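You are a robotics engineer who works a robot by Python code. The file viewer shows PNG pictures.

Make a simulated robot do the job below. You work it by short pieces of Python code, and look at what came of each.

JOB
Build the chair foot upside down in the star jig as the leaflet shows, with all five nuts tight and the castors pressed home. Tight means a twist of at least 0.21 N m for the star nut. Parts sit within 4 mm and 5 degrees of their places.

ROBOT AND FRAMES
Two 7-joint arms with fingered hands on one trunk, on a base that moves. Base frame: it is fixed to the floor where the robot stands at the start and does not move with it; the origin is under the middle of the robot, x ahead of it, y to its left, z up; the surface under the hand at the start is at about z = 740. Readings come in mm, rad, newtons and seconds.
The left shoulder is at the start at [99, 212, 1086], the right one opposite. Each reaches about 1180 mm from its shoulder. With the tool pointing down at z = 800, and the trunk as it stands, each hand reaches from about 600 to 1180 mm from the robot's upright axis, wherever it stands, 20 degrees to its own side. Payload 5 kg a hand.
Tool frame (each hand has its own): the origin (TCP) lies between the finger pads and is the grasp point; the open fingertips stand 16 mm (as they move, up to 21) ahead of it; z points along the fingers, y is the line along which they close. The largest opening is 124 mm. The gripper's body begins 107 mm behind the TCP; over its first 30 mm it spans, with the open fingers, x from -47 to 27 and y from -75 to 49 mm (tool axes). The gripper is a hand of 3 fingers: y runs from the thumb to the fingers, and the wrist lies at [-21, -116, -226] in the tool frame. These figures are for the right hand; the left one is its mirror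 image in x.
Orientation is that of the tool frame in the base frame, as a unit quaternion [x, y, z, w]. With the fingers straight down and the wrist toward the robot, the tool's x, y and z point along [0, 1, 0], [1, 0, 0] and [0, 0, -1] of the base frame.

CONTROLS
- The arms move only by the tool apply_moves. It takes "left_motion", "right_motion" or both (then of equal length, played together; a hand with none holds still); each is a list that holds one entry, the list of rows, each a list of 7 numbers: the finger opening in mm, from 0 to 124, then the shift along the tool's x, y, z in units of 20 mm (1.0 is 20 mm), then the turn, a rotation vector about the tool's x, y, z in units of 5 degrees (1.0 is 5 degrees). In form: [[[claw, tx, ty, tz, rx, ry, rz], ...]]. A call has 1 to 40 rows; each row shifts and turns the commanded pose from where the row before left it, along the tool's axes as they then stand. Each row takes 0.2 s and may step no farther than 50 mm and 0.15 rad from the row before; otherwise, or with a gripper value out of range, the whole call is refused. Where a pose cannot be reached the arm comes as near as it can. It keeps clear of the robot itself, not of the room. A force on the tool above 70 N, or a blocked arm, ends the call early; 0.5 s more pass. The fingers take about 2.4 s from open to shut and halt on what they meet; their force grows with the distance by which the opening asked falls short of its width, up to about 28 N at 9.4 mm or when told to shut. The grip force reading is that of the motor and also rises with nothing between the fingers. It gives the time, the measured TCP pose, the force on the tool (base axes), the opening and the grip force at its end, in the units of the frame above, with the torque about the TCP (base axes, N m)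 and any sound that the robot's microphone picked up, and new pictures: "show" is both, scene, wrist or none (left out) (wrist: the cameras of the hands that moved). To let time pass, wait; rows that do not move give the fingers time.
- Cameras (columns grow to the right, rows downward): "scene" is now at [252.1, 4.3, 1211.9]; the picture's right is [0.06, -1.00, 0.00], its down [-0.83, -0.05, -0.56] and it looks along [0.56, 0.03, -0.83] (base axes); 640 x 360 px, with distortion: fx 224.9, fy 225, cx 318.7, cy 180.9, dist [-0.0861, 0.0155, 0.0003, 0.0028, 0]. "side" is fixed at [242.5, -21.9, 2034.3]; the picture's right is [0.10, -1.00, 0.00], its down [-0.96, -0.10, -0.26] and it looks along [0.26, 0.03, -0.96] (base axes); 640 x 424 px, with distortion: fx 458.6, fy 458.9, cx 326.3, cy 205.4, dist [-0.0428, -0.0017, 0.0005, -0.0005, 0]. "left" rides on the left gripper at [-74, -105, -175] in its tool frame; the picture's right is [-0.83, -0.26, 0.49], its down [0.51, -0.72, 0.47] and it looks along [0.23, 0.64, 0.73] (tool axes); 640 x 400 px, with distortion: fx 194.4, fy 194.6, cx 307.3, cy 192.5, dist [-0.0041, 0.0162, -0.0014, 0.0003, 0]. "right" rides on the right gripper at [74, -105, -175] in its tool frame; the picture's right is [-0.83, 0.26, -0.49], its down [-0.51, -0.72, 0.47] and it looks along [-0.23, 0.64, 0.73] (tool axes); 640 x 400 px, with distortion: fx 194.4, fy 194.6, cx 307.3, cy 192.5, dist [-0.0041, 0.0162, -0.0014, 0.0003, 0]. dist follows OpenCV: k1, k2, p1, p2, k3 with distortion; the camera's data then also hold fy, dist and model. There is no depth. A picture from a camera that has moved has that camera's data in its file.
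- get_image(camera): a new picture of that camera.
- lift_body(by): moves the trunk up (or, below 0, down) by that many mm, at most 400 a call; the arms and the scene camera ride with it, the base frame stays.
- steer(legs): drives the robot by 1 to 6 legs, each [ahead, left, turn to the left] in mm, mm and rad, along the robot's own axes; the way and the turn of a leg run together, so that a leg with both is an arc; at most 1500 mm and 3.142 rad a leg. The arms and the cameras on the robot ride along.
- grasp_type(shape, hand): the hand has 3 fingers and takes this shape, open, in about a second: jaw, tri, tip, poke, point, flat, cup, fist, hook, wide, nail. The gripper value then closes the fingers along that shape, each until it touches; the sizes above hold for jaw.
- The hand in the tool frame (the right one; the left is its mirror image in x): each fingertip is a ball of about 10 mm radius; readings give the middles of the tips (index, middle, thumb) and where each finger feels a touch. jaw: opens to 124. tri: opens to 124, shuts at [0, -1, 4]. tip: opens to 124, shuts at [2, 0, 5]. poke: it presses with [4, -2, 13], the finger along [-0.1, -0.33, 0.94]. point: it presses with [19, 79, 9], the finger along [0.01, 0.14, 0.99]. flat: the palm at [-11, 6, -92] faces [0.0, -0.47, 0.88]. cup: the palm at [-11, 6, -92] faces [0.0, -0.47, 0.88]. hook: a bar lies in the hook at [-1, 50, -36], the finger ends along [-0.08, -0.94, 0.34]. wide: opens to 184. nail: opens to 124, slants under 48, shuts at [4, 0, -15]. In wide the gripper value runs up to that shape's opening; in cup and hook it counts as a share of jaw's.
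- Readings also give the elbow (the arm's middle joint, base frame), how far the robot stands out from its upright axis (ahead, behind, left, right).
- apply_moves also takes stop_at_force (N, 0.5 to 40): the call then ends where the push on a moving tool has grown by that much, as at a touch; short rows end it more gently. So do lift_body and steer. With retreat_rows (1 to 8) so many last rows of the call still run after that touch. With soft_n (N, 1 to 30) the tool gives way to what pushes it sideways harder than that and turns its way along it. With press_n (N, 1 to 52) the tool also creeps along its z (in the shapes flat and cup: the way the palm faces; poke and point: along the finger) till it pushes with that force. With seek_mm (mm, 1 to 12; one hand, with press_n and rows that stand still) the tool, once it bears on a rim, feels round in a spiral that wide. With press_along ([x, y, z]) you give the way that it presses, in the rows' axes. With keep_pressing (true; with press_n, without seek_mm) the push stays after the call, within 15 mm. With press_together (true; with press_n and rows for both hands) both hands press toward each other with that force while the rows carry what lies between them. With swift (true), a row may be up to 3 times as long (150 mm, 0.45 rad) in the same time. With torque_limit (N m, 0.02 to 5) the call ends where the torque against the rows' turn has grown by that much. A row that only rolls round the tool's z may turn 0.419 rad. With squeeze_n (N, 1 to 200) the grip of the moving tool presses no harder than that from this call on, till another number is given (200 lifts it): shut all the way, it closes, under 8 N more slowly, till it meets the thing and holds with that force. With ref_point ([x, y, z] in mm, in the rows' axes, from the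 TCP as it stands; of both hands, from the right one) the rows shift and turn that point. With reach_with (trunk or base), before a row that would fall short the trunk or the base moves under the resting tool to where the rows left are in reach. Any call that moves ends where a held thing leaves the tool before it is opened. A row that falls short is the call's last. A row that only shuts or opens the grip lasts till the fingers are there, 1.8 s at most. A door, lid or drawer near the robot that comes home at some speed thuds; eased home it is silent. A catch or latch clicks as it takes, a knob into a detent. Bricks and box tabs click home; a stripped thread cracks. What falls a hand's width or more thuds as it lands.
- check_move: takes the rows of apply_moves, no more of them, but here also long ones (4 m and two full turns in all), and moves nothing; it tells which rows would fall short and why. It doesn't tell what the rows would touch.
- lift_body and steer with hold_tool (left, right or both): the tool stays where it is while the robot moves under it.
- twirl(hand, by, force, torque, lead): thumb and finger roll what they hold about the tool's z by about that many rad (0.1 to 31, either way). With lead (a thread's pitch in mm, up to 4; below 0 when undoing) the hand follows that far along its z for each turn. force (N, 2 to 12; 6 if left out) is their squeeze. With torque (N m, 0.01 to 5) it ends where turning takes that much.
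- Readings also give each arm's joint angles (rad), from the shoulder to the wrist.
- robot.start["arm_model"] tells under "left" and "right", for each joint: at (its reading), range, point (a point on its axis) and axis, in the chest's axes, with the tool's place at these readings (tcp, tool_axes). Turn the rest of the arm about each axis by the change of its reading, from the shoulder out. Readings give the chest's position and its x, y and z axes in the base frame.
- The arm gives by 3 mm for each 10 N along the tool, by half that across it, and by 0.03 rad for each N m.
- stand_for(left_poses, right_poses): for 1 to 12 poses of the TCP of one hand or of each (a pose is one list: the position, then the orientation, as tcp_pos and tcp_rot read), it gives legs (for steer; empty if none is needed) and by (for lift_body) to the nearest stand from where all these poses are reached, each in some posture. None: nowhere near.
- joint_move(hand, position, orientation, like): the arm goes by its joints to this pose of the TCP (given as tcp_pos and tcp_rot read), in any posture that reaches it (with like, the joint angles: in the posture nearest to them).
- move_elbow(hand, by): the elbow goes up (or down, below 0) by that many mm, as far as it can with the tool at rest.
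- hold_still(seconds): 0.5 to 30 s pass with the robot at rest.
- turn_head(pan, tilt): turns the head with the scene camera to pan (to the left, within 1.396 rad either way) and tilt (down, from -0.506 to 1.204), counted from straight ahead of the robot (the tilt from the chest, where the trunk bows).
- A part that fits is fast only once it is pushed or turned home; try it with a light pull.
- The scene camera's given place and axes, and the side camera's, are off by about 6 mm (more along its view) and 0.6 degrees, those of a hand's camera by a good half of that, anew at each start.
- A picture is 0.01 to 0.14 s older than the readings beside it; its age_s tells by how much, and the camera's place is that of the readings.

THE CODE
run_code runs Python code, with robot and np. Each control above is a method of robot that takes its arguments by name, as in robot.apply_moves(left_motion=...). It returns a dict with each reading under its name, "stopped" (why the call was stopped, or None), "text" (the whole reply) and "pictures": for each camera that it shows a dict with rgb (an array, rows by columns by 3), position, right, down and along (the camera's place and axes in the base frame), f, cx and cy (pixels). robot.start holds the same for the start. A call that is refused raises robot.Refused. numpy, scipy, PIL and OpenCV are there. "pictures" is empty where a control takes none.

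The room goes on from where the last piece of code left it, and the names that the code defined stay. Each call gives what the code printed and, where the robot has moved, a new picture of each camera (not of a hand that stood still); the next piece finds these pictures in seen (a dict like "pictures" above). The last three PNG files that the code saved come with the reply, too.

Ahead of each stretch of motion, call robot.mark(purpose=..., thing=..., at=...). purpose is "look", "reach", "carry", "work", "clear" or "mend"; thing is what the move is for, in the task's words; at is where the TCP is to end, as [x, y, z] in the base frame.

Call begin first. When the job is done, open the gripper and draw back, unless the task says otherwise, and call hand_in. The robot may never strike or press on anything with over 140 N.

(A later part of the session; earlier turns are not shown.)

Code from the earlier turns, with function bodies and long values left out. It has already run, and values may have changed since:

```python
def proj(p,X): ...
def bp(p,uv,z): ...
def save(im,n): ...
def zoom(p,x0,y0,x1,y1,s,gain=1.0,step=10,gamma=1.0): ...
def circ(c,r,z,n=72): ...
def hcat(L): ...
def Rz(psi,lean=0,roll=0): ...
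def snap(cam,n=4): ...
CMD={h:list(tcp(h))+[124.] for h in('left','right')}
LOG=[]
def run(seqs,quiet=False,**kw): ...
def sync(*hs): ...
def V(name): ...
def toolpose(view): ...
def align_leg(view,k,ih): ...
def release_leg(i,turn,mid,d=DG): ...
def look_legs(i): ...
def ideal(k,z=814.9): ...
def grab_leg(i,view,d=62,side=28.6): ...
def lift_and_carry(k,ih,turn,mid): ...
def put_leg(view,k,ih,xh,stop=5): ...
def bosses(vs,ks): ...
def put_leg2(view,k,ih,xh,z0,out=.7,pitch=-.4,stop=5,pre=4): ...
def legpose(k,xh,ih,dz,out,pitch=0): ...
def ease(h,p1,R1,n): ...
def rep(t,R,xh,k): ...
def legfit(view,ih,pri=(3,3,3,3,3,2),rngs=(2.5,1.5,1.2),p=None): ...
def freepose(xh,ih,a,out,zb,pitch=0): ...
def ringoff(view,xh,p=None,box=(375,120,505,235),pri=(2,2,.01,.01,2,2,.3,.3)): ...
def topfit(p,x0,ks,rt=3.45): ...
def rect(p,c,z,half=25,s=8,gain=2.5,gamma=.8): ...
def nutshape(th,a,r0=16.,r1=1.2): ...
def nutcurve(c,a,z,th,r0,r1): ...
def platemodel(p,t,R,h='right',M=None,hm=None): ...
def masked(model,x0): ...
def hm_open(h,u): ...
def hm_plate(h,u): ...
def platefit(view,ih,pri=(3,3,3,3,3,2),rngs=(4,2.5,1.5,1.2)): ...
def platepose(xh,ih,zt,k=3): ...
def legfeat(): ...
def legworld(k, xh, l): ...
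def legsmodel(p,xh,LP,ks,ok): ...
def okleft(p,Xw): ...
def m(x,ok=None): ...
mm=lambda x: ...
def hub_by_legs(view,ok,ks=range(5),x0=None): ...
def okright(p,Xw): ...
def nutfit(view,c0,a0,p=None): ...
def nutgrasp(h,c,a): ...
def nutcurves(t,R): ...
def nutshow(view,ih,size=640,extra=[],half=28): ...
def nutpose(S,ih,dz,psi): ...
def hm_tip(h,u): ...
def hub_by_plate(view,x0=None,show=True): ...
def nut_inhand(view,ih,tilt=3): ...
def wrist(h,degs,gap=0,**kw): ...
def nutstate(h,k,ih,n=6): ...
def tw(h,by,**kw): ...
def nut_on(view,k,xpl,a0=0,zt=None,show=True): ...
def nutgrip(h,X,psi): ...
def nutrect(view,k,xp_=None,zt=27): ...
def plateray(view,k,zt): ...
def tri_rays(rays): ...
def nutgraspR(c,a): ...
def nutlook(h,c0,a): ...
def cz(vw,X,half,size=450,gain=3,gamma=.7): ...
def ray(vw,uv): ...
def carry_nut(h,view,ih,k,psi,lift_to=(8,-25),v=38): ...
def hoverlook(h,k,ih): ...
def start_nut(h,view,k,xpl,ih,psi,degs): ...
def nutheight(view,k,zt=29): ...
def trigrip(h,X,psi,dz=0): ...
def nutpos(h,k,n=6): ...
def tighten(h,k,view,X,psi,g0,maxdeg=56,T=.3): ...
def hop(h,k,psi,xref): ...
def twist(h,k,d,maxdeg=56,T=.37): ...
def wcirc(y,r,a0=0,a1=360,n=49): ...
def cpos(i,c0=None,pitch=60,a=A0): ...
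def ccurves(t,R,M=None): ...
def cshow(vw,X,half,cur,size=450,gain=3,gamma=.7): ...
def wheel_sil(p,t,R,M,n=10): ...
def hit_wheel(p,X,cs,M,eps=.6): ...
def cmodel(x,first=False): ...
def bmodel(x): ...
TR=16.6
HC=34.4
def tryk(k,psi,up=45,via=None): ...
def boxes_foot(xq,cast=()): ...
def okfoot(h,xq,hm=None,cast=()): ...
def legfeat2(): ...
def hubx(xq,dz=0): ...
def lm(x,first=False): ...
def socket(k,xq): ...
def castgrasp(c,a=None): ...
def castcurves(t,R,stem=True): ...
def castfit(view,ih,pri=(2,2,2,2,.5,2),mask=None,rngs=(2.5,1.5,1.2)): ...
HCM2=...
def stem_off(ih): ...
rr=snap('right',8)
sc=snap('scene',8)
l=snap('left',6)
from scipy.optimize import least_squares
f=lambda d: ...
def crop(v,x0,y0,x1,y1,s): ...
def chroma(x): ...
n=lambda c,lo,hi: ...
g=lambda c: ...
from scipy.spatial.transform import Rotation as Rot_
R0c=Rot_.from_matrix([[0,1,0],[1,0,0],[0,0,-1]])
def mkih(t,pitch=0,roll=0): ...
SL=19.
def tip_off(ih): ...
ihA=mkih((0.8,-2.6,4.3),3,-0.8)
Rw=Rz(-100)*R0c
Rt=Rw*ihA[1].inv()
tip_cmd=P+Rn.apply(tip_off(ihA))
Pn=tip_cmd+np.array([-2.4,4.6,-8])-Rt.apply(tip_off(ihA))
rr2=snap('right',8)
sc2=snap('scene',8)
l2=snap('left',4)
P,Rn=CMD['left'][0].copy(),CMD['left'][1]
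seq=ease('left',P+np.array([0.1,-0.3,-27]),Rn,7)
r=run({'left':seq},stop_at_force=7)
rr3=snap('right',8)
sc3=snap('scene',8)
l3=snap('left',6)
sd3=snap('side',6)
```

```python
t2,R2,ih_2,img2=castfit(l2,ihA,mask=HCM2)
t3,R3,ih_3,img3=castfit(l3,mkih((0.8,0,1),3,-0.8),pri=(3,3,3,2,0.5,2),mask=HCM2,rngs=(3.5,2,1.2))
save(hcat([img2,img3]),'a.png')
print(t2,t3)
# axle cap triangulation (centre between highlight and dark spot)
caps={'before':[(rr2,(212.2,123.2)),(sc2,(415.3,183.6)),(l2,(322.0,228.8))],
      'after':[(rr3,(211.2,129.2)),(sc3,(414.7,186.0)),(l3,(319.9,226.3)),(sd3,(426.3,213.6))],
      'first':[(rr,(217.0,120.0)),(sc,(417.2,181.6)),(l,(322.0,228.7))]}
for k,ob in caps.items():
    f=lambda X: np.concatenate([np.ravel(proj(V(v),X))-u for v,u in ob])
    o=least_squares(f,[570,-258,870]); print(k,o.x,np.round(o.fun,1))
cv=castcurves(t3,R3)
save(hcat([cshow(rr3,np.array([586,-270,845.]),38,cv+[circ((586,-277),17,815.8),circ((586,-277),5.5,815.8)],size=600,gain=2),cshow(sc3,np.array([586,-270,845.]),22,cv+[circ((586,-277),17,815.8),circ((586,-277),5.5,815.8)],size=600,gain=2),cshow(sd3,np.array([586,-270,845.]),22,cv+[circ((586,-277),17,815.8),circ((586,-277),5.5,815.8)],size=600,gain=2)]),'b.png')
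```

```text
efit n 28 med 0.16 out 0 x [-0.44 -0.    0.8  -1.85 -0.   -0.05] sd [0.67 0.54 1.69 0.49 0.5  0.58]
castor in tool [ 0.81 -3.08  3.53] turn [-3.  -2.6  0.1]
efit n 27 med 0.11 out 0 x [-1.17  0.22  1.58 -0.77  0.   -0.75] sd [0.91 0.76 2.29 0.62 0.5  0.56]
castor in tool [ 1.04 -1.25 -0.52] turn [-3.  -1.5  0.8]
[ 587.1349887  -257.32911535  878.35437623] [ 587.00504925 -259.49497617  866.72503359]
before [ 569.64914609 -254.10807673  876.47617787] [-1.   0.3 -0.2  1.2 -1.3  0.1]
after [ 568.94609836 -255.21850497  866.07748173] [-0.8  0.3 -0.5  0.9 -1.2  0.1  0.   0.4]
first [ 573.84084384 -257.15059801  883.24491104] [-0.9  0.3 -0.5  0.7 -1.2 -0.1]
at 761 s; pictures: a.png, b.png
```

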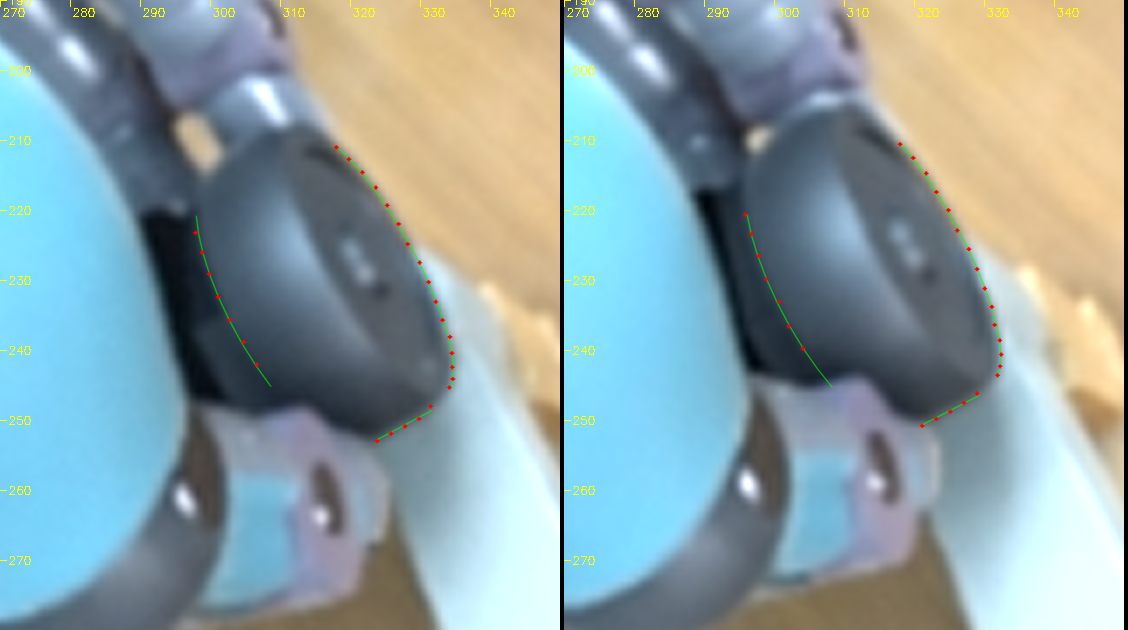

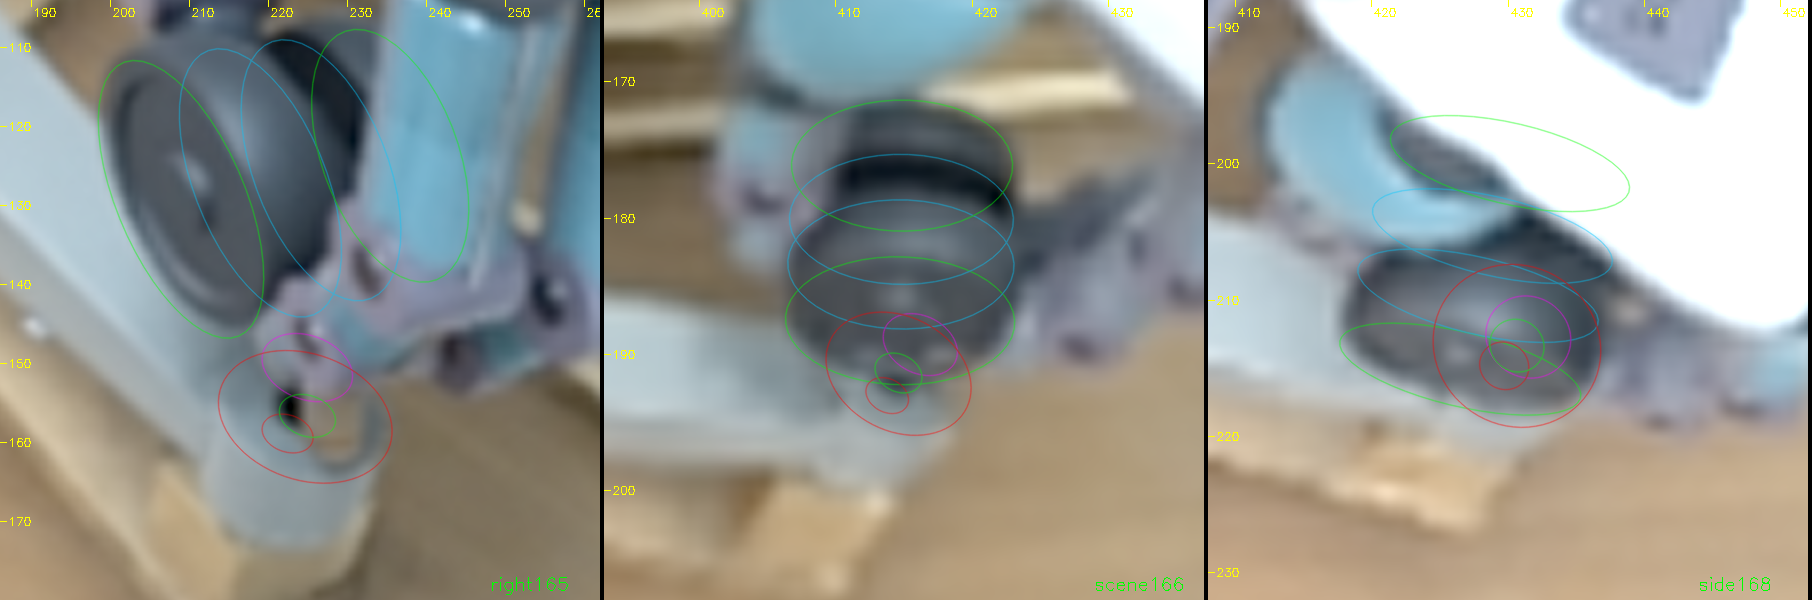

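```python
robot.mark(purpose='mend',thing='castor',at=[588,-256,863])
sync('left'); CMD['left'][2]=0
P,Rn=CMD['left'][0].copy(),CMD['left'][1]
print(P)
tipw=np.array([583.0,-286.5,816.7]); TIPT=Rn.inv().apply(tipw-P); print(TIPT)
Rt=Rn*Rot_.from_rotvec(np.radians([6.5,0,0]))
Pn=np.array([585.8,-275.9,817.3])-Rt.apply(TIPT); print(Pn)
# keep the tip on a level line while turning
seq=[]
for u in (0.12,0.35,0.62,0.87,1.0):
    Ru=Rn*Rot_.from_rotvec(np.radians([6.5*u,0,0]))
    tp=tipw+u*(np.array([585.8,-275.9,817.3])-tipw)+np.array([0,0,1.2*np.sin(np.pi*min(1,u+0.1))])
    seq.append((tp-Ru.apply(TIPT),Ru,0))
r=run({'left':seq},stop_at_force=4)
rr4=snap('right',8); sc4=snap('scene',6); l4=snap('left',4)
save(hcat([zoom(V(rr4),200,125,250,175,16,gain=2.6,step=5),zoom(V(sc4),400,172,430,207,22,gain=2.0,step=5)]),'a.png')
```

```text
[ 585.8 -260.5  864.8]
[ 1.13770244 28.42967846 46.7750897 ]
[ 587.60519559 -255.42597187  868.04451144]
t 762.1 stopped None
left [ 588.3 -255.7  870.2] yaw -99.95 tilt [2.43 9.41] F [0.5, 0.6, -0.7] T [-0.01, 0.03, -0.03] gap 31.2 gf 27.8
   q [1.855, 0.127, -1.796, 1.555, 1.614, -0.874, -0.367] elb [534.6, 238.2, 1221.4] tips [[-10.9, 25.2, 4.1], [12.0, 25.4, 5.1], [1.1, -25.3, 2.7]]
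   err [ 0.69 -0.27  2.16] [ 0.4  -0.15 -0.19]
    ['left_touch: [[-10.8, 22.9, 7.1], [11.7, 21.8, 4.2], [0.3, -22.8, 1.3]]', "left joints allow a turn about the tool's z of: [2.618, -2.793]"]
at 762 s; pictures: scene, left, side, a.png
```

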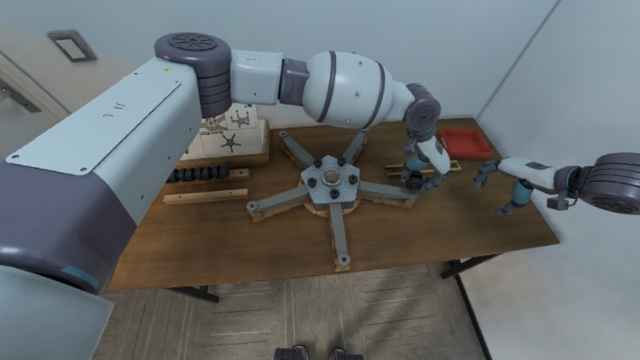

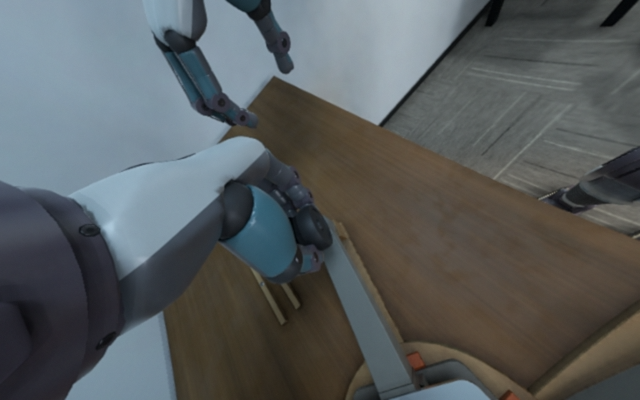

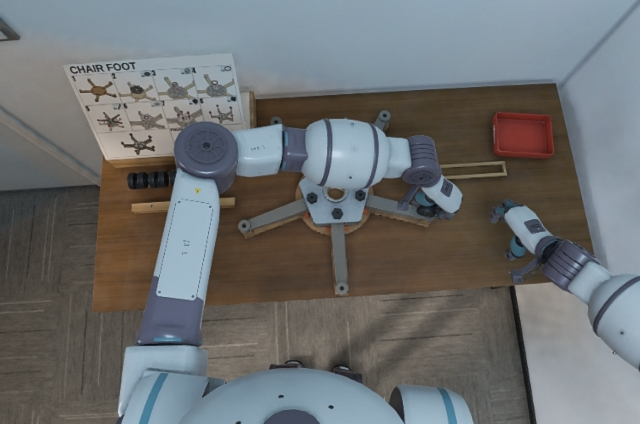

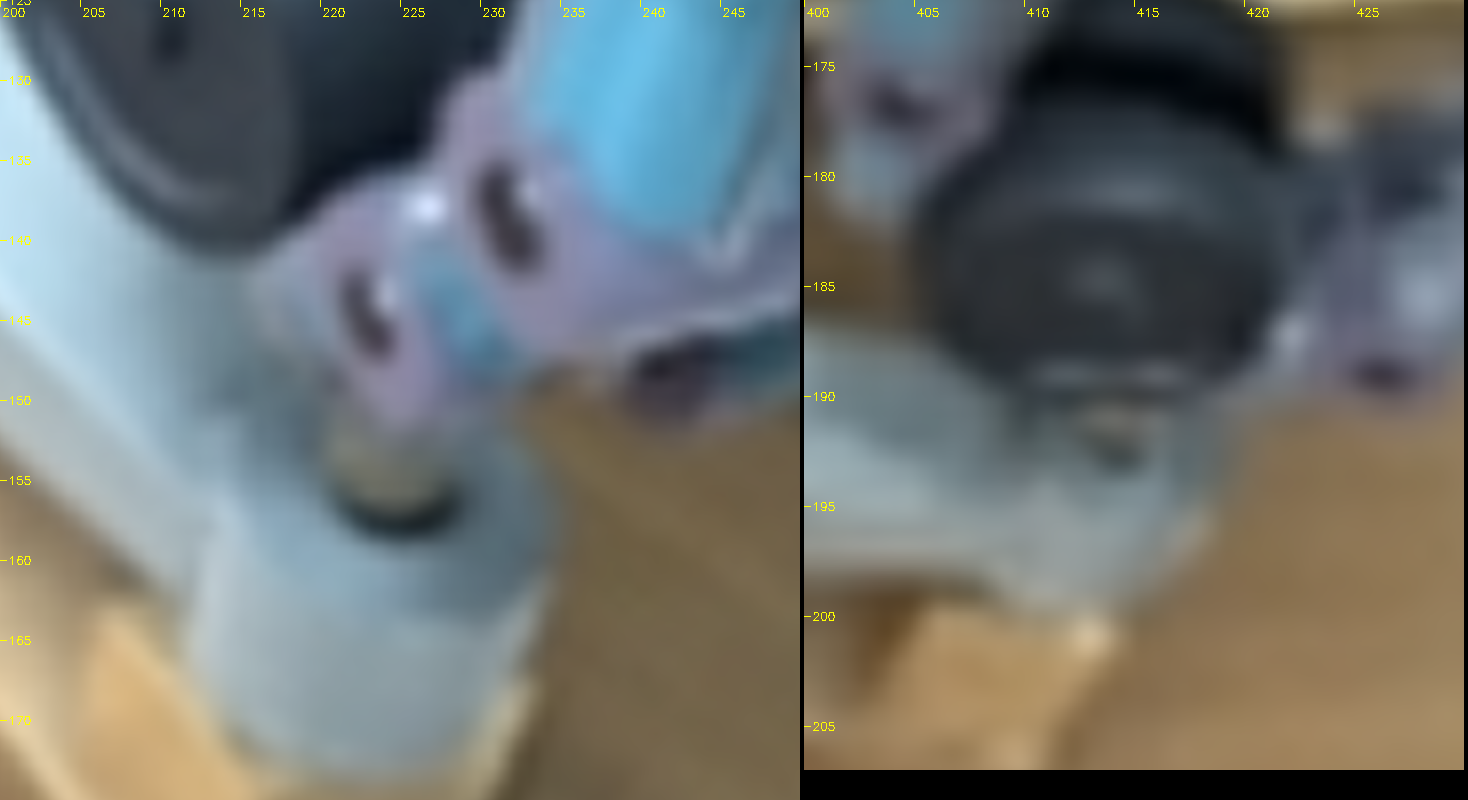

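```python
P,Rn=CMD['left'][0].copy(),CMD['left'][1]
d=np.array([0.6,-1.4,0])
seq=[(P+d*min(1,(i+1)/2)+np.array([0,0,-z]),Rn,0) for i,z in enumerate([0.6,1.5,2.5,3.5,4.5,5.5,6.5,7.5])]
r=run({'left':seq},stop_at_force=2.5)
rr5=snap('right',8); sc5=snap('scene',6); l5=snap('left',4)
save(hcat([zoom(V(rr5),200,125,250,175,16,gain=2.6,step=5),zoom(V(sc5),400,172,430,207,22,gain=2.0,step=5)]),'a.png')
```

```text
t 764.0 stopped stopped in row 7 (left hand): the force on the tool changed by as much as was asked; the commanded pose now lies on the row's line, as far along as the tool got
left [ 588.3 -257.8  864.5] yaw -100.08 tilt [2.33 9.43] F [-0.6, 0.4, -1.3] T [-0.01, 0.01, 0.01] gap 29.4 gf 27.8
   q [1.848, 0.124, -1.798, 1.548, 1.611, -0.873, -0.37] elb [534.7, 237.4, 1217.8] tips [[-12.1, 24.6, 4.7], [12.0, 25.4, 5.1], [-0.6, -24.8, 3.7]]
   err [ 0.09 -0.97  3.96] [ 0.42 -0.03 -0.3 ]
    ['left_touch: [[-10.9, 23.7, 7.0], [11.9, 20.6, 3.6], [-0.1, -22.6, 2.4]]', "left joints allow a turn about the tool's z of: [2.618, -2.793]", "stopped in row 7 (left hand): the force on the tool changed by as much as was asked; the commanded pose now lies on the row's line, as far along as the tool got"]
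at 764 s; pictures: scene, left, side, a.png
```

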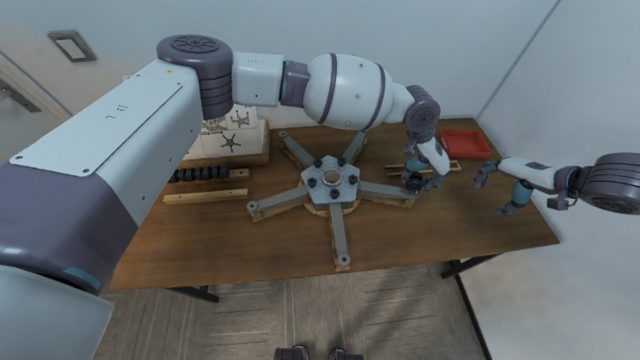

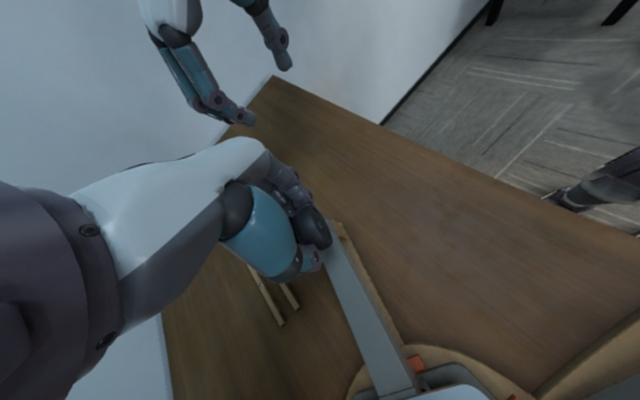

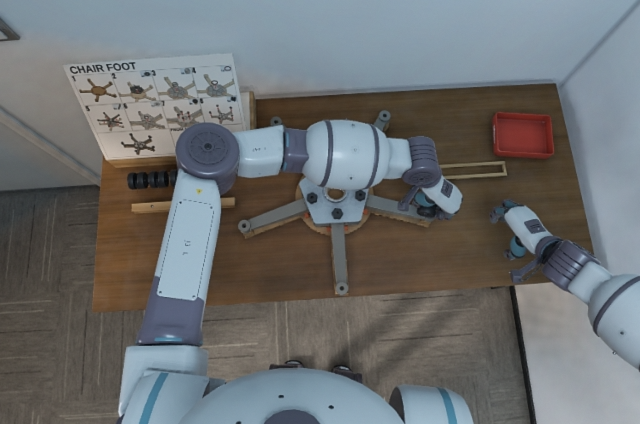

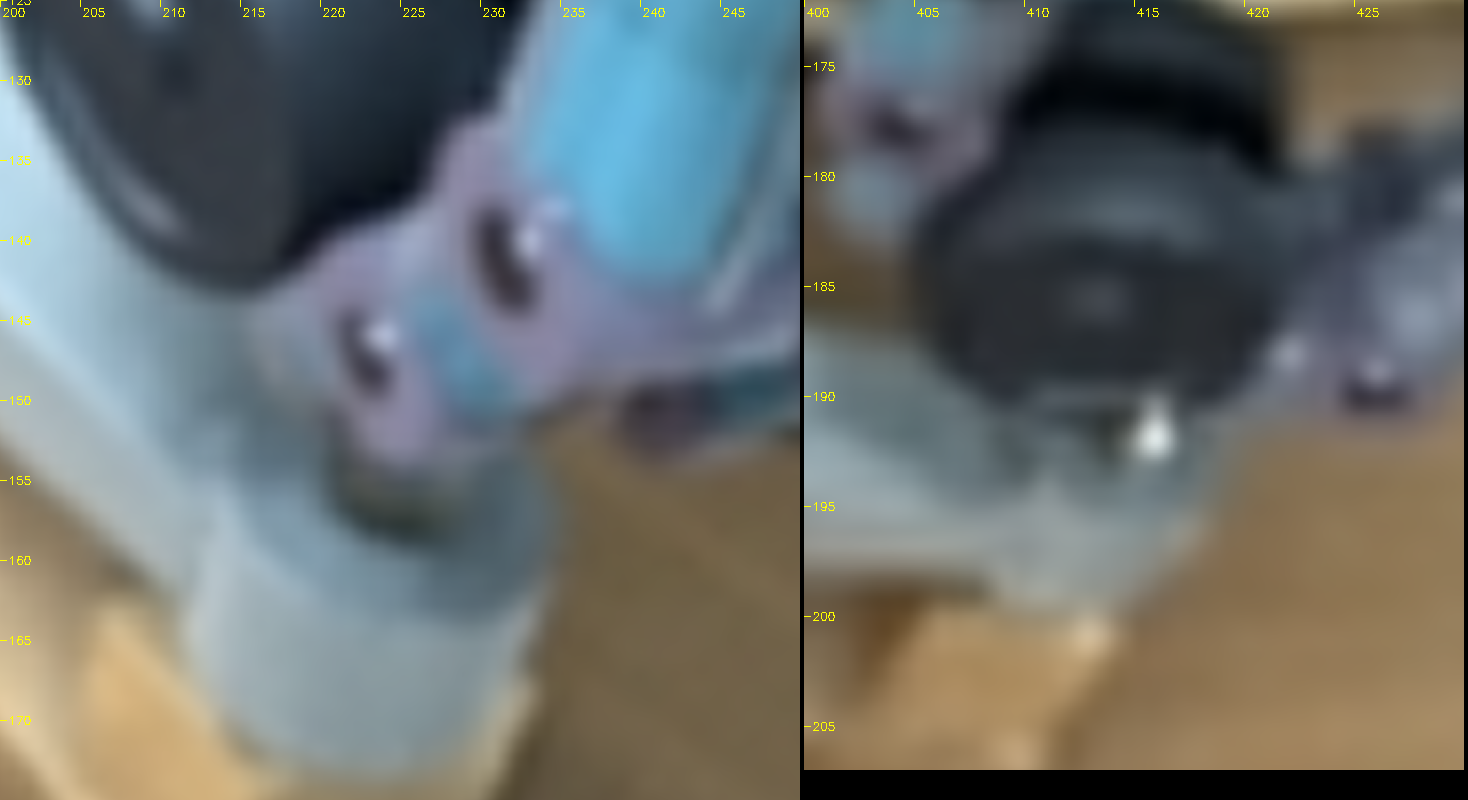

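```python
t4,R4,ih_4,img4=castfit(l4,ih_3,pri=(3,3,3,3,0.5,3),mask=HCM2)
t5,R5,ih_5,img5=castfit(l5,ih_3,pri=(3,3,3,4,0.5,4),mask=HCM2,rngs=(3.5,2,1.2))
save(hcat([img4,img5]),'a.png')
print(t4,t5)
save(hcat([zoom(V(rr4),192,98,252,170,12,gain=2.8,step=5),zoom(V(rr5),192,98,252,170,12,gain=2.8,step=5)]),'b.png')
a=crop(V(rr4),215,145,235,165,32); b=crop(V(rr5),215,145,235,165,32); c=crop(V('right153'),215,145,235,165,32)
save(hcat([np.clip((x-5)*4,0,255).astype(np.uint8) for x in (a,b)]+[np.clip(c*2.2,0,255).astype(np.uint8)]),'c.png')
```

```text
efit n 28 med 0.13 out 0 x [-0.12 -0.17  0.45  0.24 -0.   -0.28] sd [0.86 0.75 2.12 0.59 0.5  0.55]
castor in tool [ 0.89 -1.39 -0.97] turn [-3.  -1.3  1. ]
efit n 28 med 0.19 out 0 x [ 0.05 -0.28  0.97  1.95  0.   -0.36] sd [0.92 0.81 2.24 0.62 0.5  0.6 ]
castor in tool [ 0.79 -1.25 -1.5 ] turn [-3.   0.4  1.1]
[ 589.07661774 -253.75045699  870.83587767] [ 588.13017995 -255.04139147  867.94456558]
at 764 s; pictures: a.png, b.png, c.png
```

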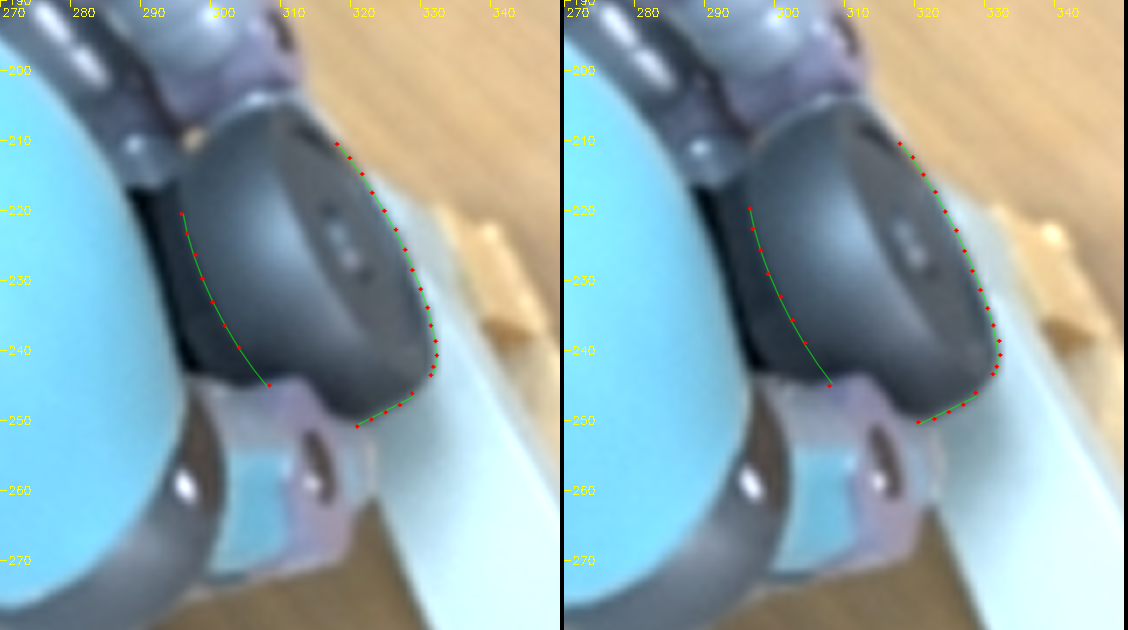

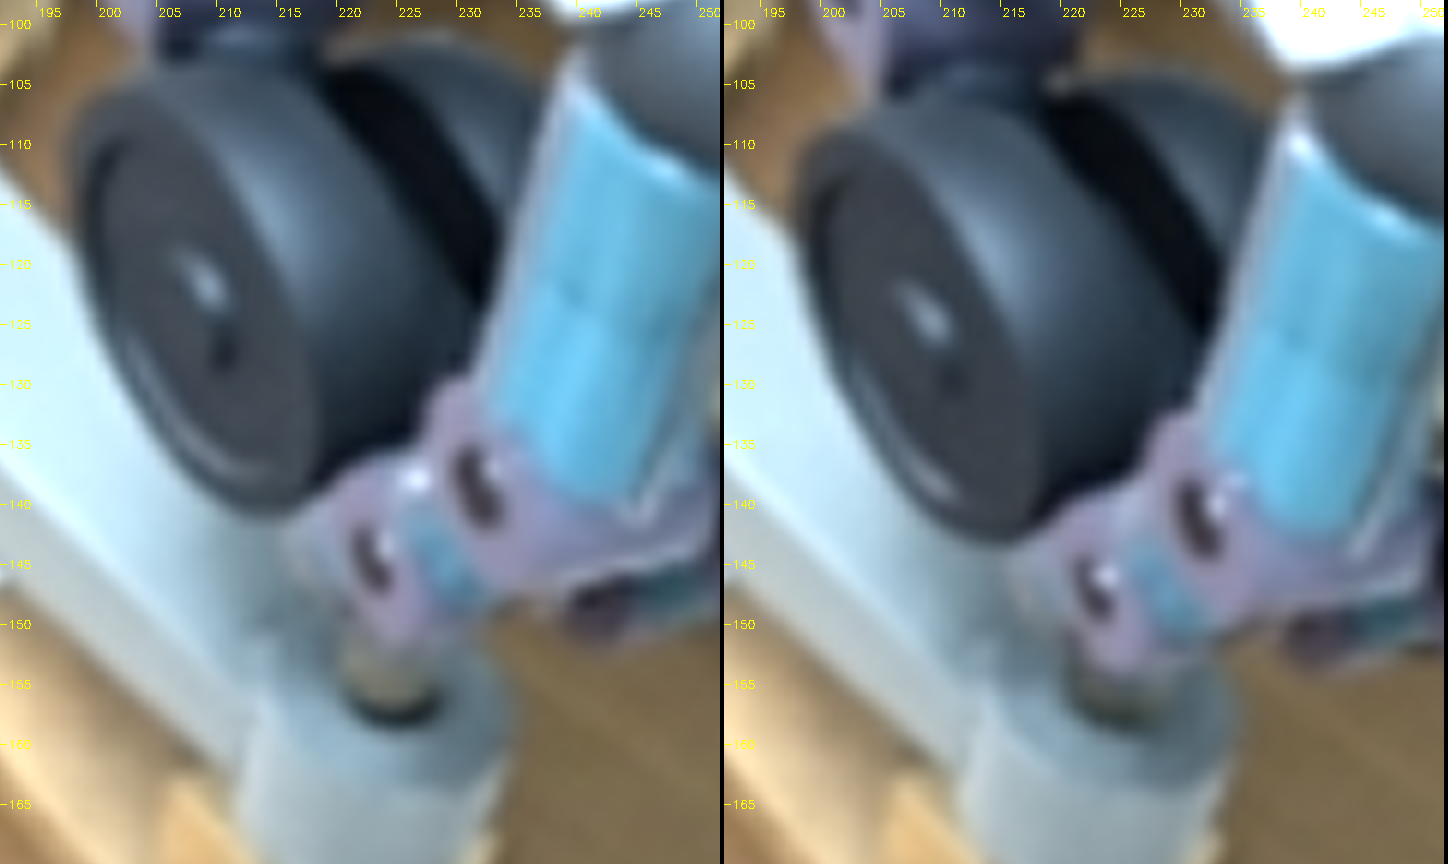

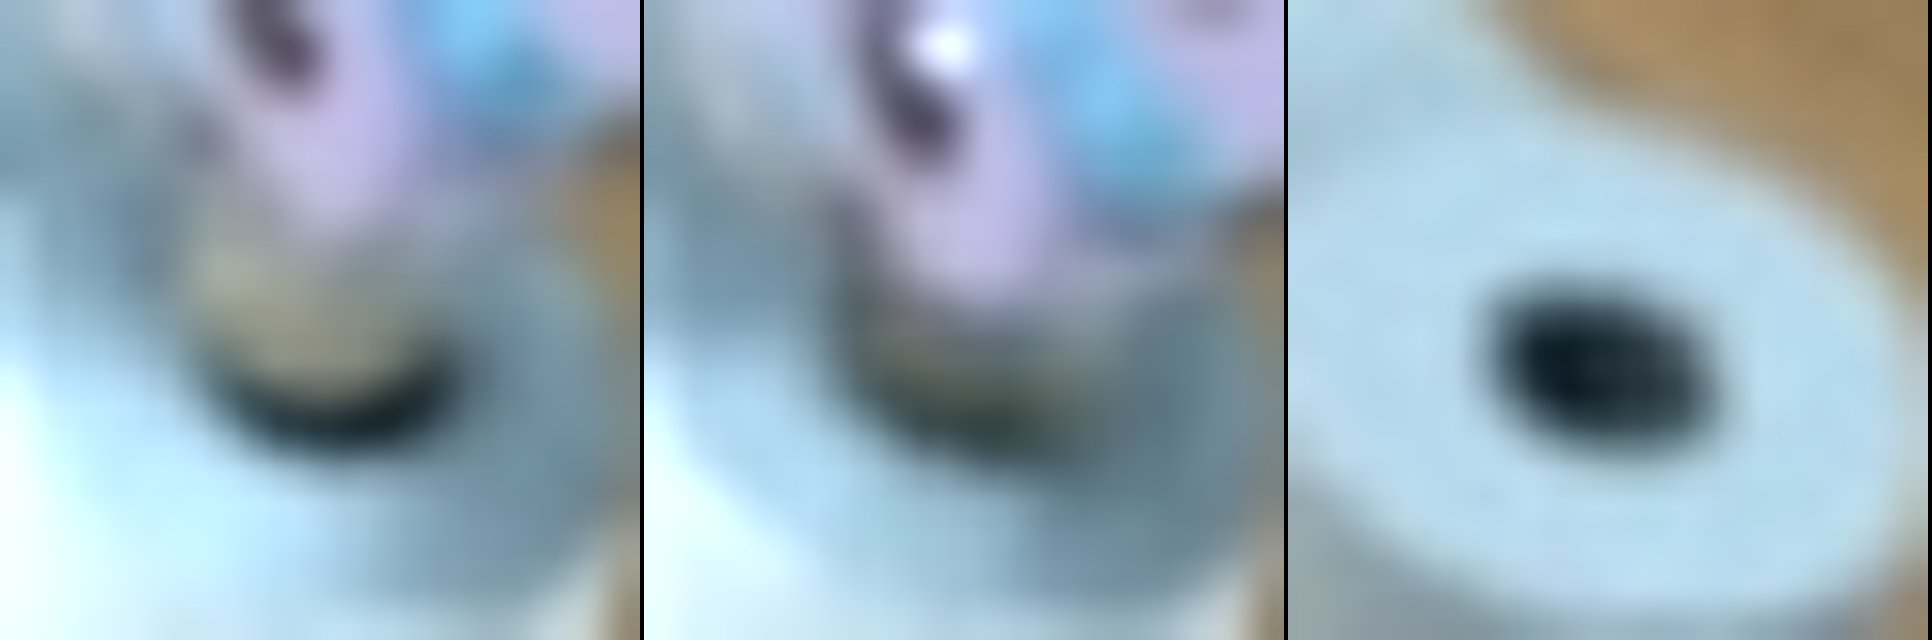

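```python
sync('left'); CMD['left'][2]=0
P,Rn=CMD['left'][0].copy(),CMD['left'][1]
print(P)
dn=Rn.inv().apply([0,0,-1.])
d=np.array([0.0,2.8,0])
seq=[(P+d*u,Rn,0) for u in (0.15,0.35,0.55,0.75,0.9,1.0,1.0)]
r=run({'left':seq},press_n=1.5,press_along=list(map(float,dn)))
rr6=snap('right',8); sc6=snap('scene',6); l6=snap('left',4)
save(hcat([zoom(V(rr6),192,98,252,170,12,gain=2.8,step=5),zoom(V(sc6),400,172,430,207,22,gain=2.0,step=5)]),'a.png')
a=crop(V(rr5),215,145,235,165,32); b=crop(V(rr6),215,145,235,165,32)
save(hcat([np.clip((x-5)*4,0,255).astype(np.uint8) for x in (a,b)]),'c.png')
```

```text
[ 588.3 -257.8  864.5]
t 765.6 stopped None
left [ 587.6 -255.1  861.6] yaw -100.06 tilt [2.43 9.3 ] F [-0.1, -0.9, 0.1] T [-0.09, 0.0, -0.03] gap 29.0 gf 27.4
   q [1.845, 0.127, -1.798, 1.552, 1.607, -0.869, -0.372] elb [533.4, 239.3, 1214.3] tips [[-12.1, 24.6, 4.7], [12.2, 24.3, 4.8], [-0.6, -24.8, 3.7]]
   err [-0.7 -0.1 -2.9] [-0.13 -0.1  -0.  ]
    ['left_touch: [[-10.7, 23.0, 6.9], [11.1, 20.7, 5.6], [-0.2, -20.4, 1.8]]', "left joints allow a turn about the tool's z of: [2.618, -2.793]"]
at 766 s; pictures: scene, side, a.png, c.png
```

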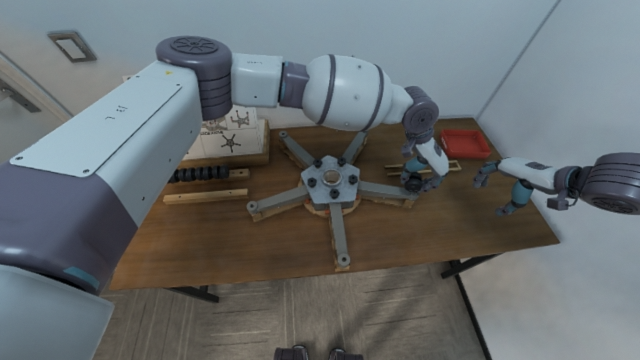

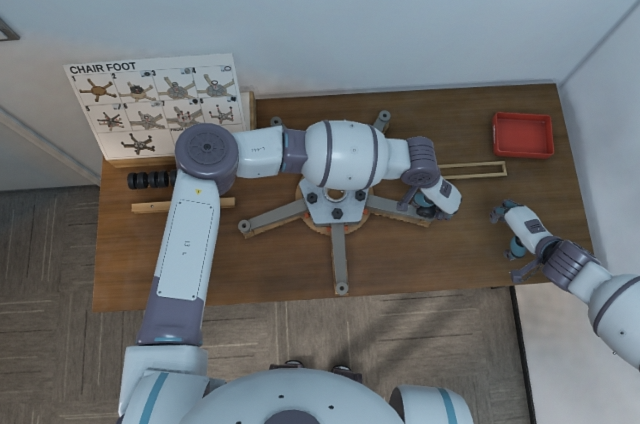

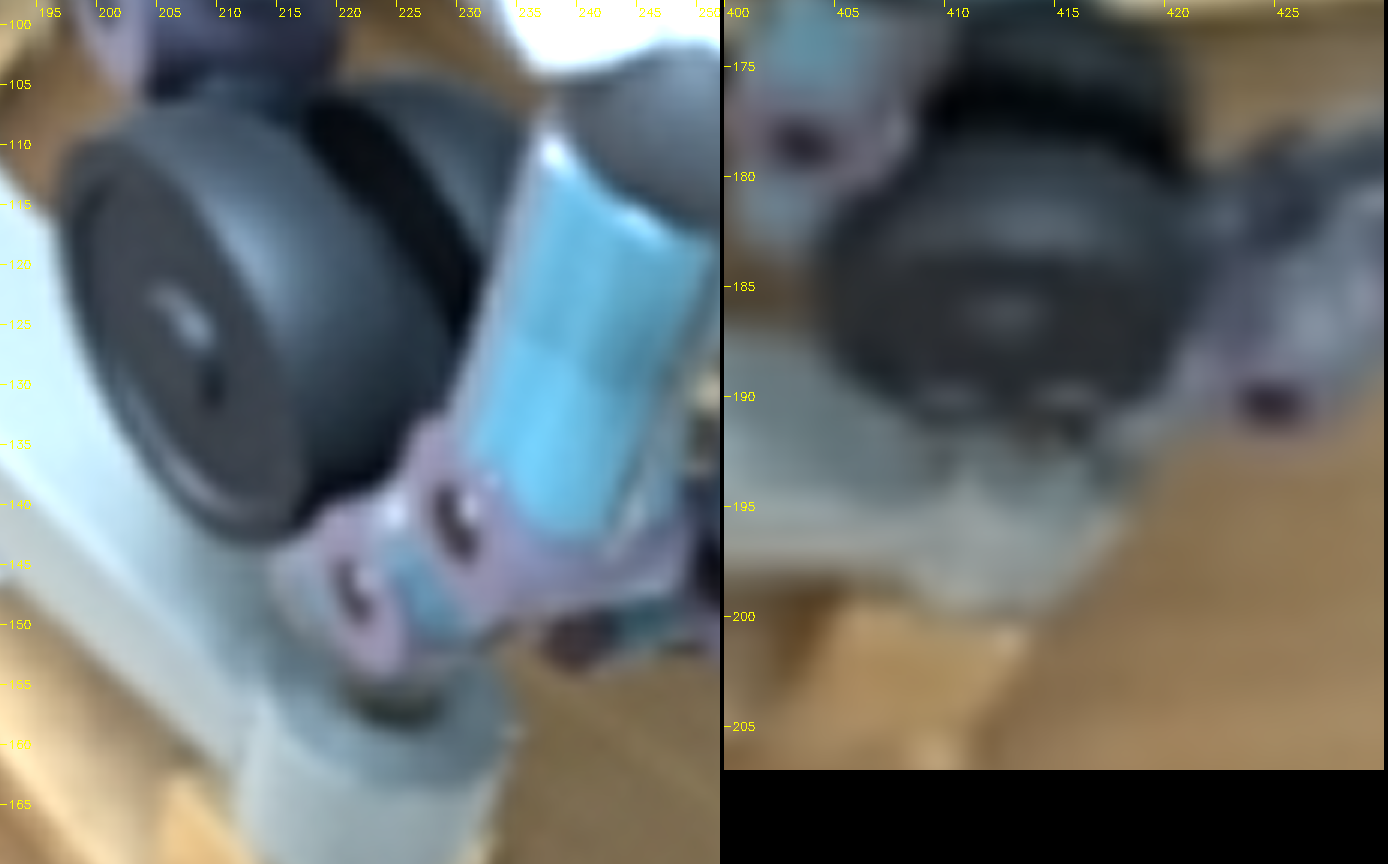

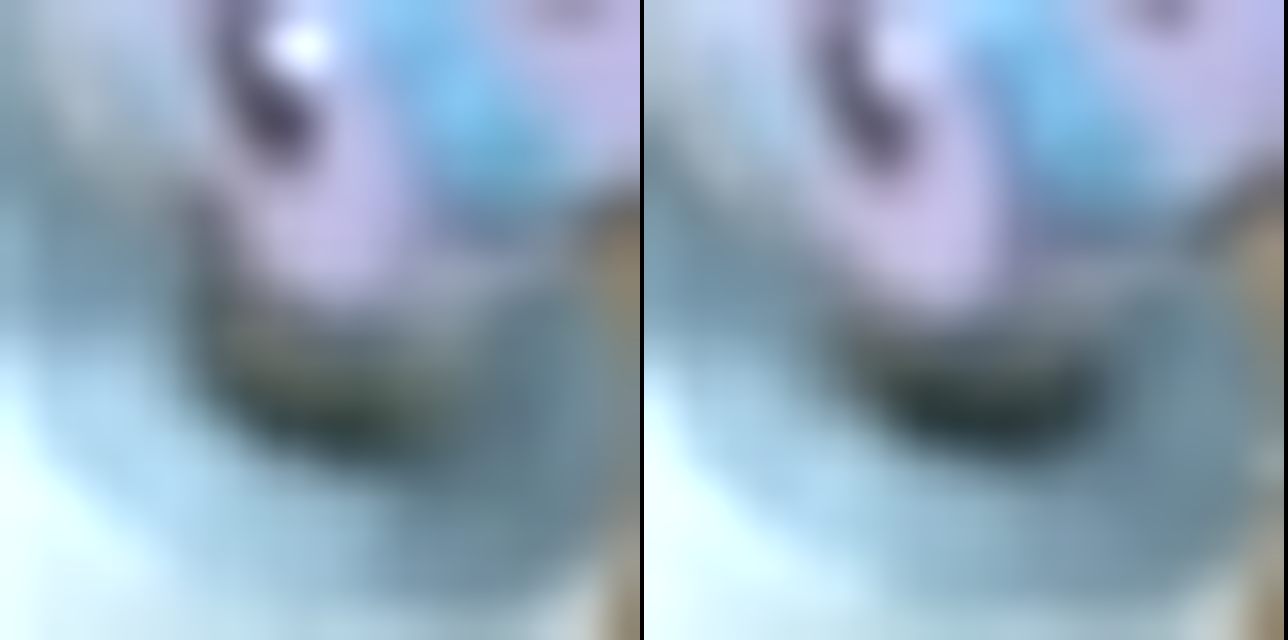

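```python
t6,R6,ih_6,img6=castfit(l6,ih_5,pri=(3,3,3,3,0.5,3),mask=HCM2)
print(t6,toolpose(l6)[0])
ob=[(rr6,(208.7,127.7)),(sc6,(412.8,186.2)),(l6,(319.6,225.8))]
f=lambda X: np.concatenate([np.ravel(proj(V(v),X))-u for v,u in ob])
o=least_squares(f,[570,-258,870]); print(o.x,np.round(o.fun,1))
print(bp(V(rr6),(224.5,156.1),815.8))
save(hcat([img6,zoom(V(l6),290,200,360,270,9,gain=2.4)]),'a.png')
```

```text
efit n 26 med 0.18 out 0 x [-0.12 -0.24  0.82 -0.15 -0.    1.04] sd [0.88 0.71 2.21 0.6  0.5  0.56]
castor in tool [ 0.55 -1.42 -2.31] turn [-3.   0.2  0. ]
[ 589.08375615 -253.2304665   863.99432347] [ 588.39356118 -254.13346571  861.47018356]
[ 571.0068056  -249.32863452  862.27468515] [-0.7  0.2 -1.1  0.7 -1.  -0.2]
[ 586.10893049 -276.00135512  815.8       ]
at 766 s; pictures: a.png
```

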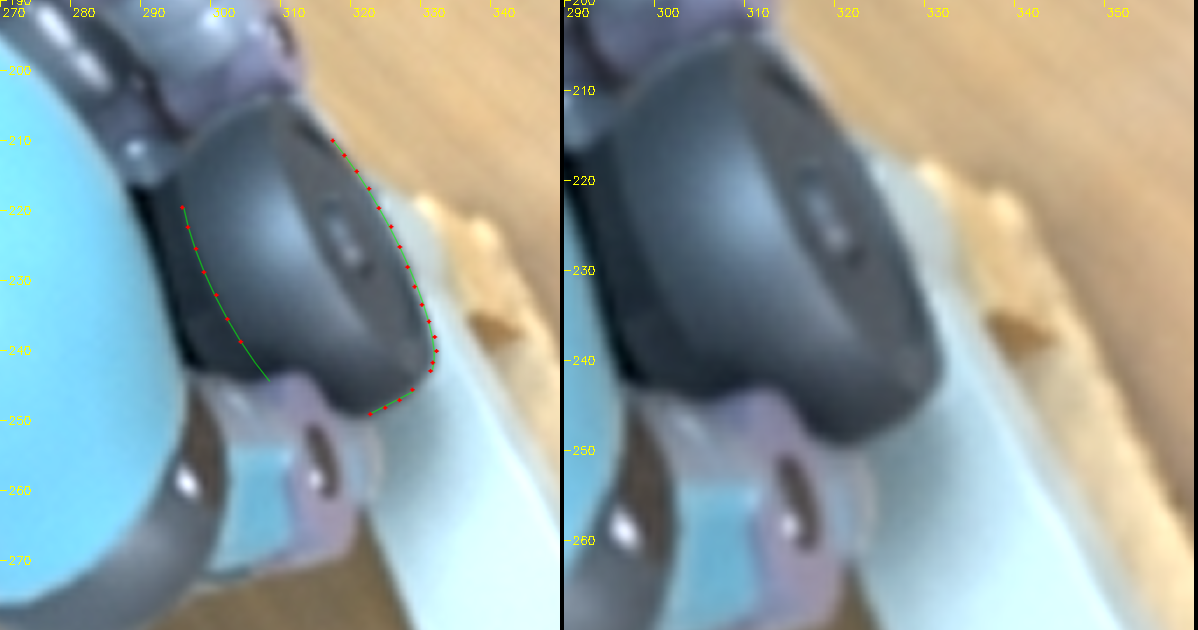

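```python
sync('left'); CMD['left'][2]=0
P,Rn=CMD['left'][0].copy(),CMD['left'][1]
piv=np.array([585.6,-276.5,813.5]); pt=Rn.inv().apply(piv-P)
dn=(Rn*Rot_.from_rotvec(np.radians([5,0,0]))).inv().apply([0,0,-1.])
seq=[]
for u in (0.1,0.28,0.5,0.72,0.9,1,1,1,1,1):
    Ru=Rn*Rot_.from_rotvec(np.radians([7.5*u,0,0]))
    seq.append((piv-Ru.apply(pt),Ru,0))
print(seq[-1][0])
r=run({'left':seq},press_n=2.5,press_along=list(map(float,dn)))
rr7=snap('right',8); sc7=snap('scene',6); l7=snap('left',4)
save(hcat([zoom(V(rr7),192,98,262,180,11,gain=2.8,step=5),zoom(V(sc7),400,172,430,207,22,gain=2.0,step=5)]),'a.png')
t7,R7,ih_7,img7=castfit(l7,ih_6,pri=(3,3,3,3,0.5,3),mask=HCM2); print(t7)
```

```text
[ 586.42523046 -261.45654364  863.98349646]
t 767.9 stopped None
left [ 587.8 -260.1  856.3] yaw -99.51 tilt [ 3.53 16.3 ] F [0.3, 0.1, -0.5] T [0.01, 0.0, -0.04] gap 28.8 gf 28.0
   q [1.874, 0.047, -1.834, 1.499, 1.588, -0.956, -0.312] elb [536.7, 200.7, 1229.1] tips [[-12.1, 24.6, 4.7], [12.2, 24.3, 4.8], [-0.6, -24.8, 3.7]]
   err [ 1.37  1.36 -7.68] [-0.21  0.03  0.45]
    ['left_touch: [[-11.6, 22.9, 6.9], [10.9, 21.6, 6.1], [0.5, -21.1, 1.8]]', "left joints allow a turn about the tool's z of: [1.745, -2.443]"]
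efit n 25 med 0.11 out 0 x [ 0.37  0.28 -0.3  -0.02  0.   -0.65] sd [0.93 0.75 2.36 0.62 0.5  0.57]
castor in tool [ 0.84 -1.03 -2.04] turn [-3.   0.2  0.7]
[ 589.75069758 -260.2172318   859.96880143]
at 768 s; pictures: scene, left, side, a.png
```

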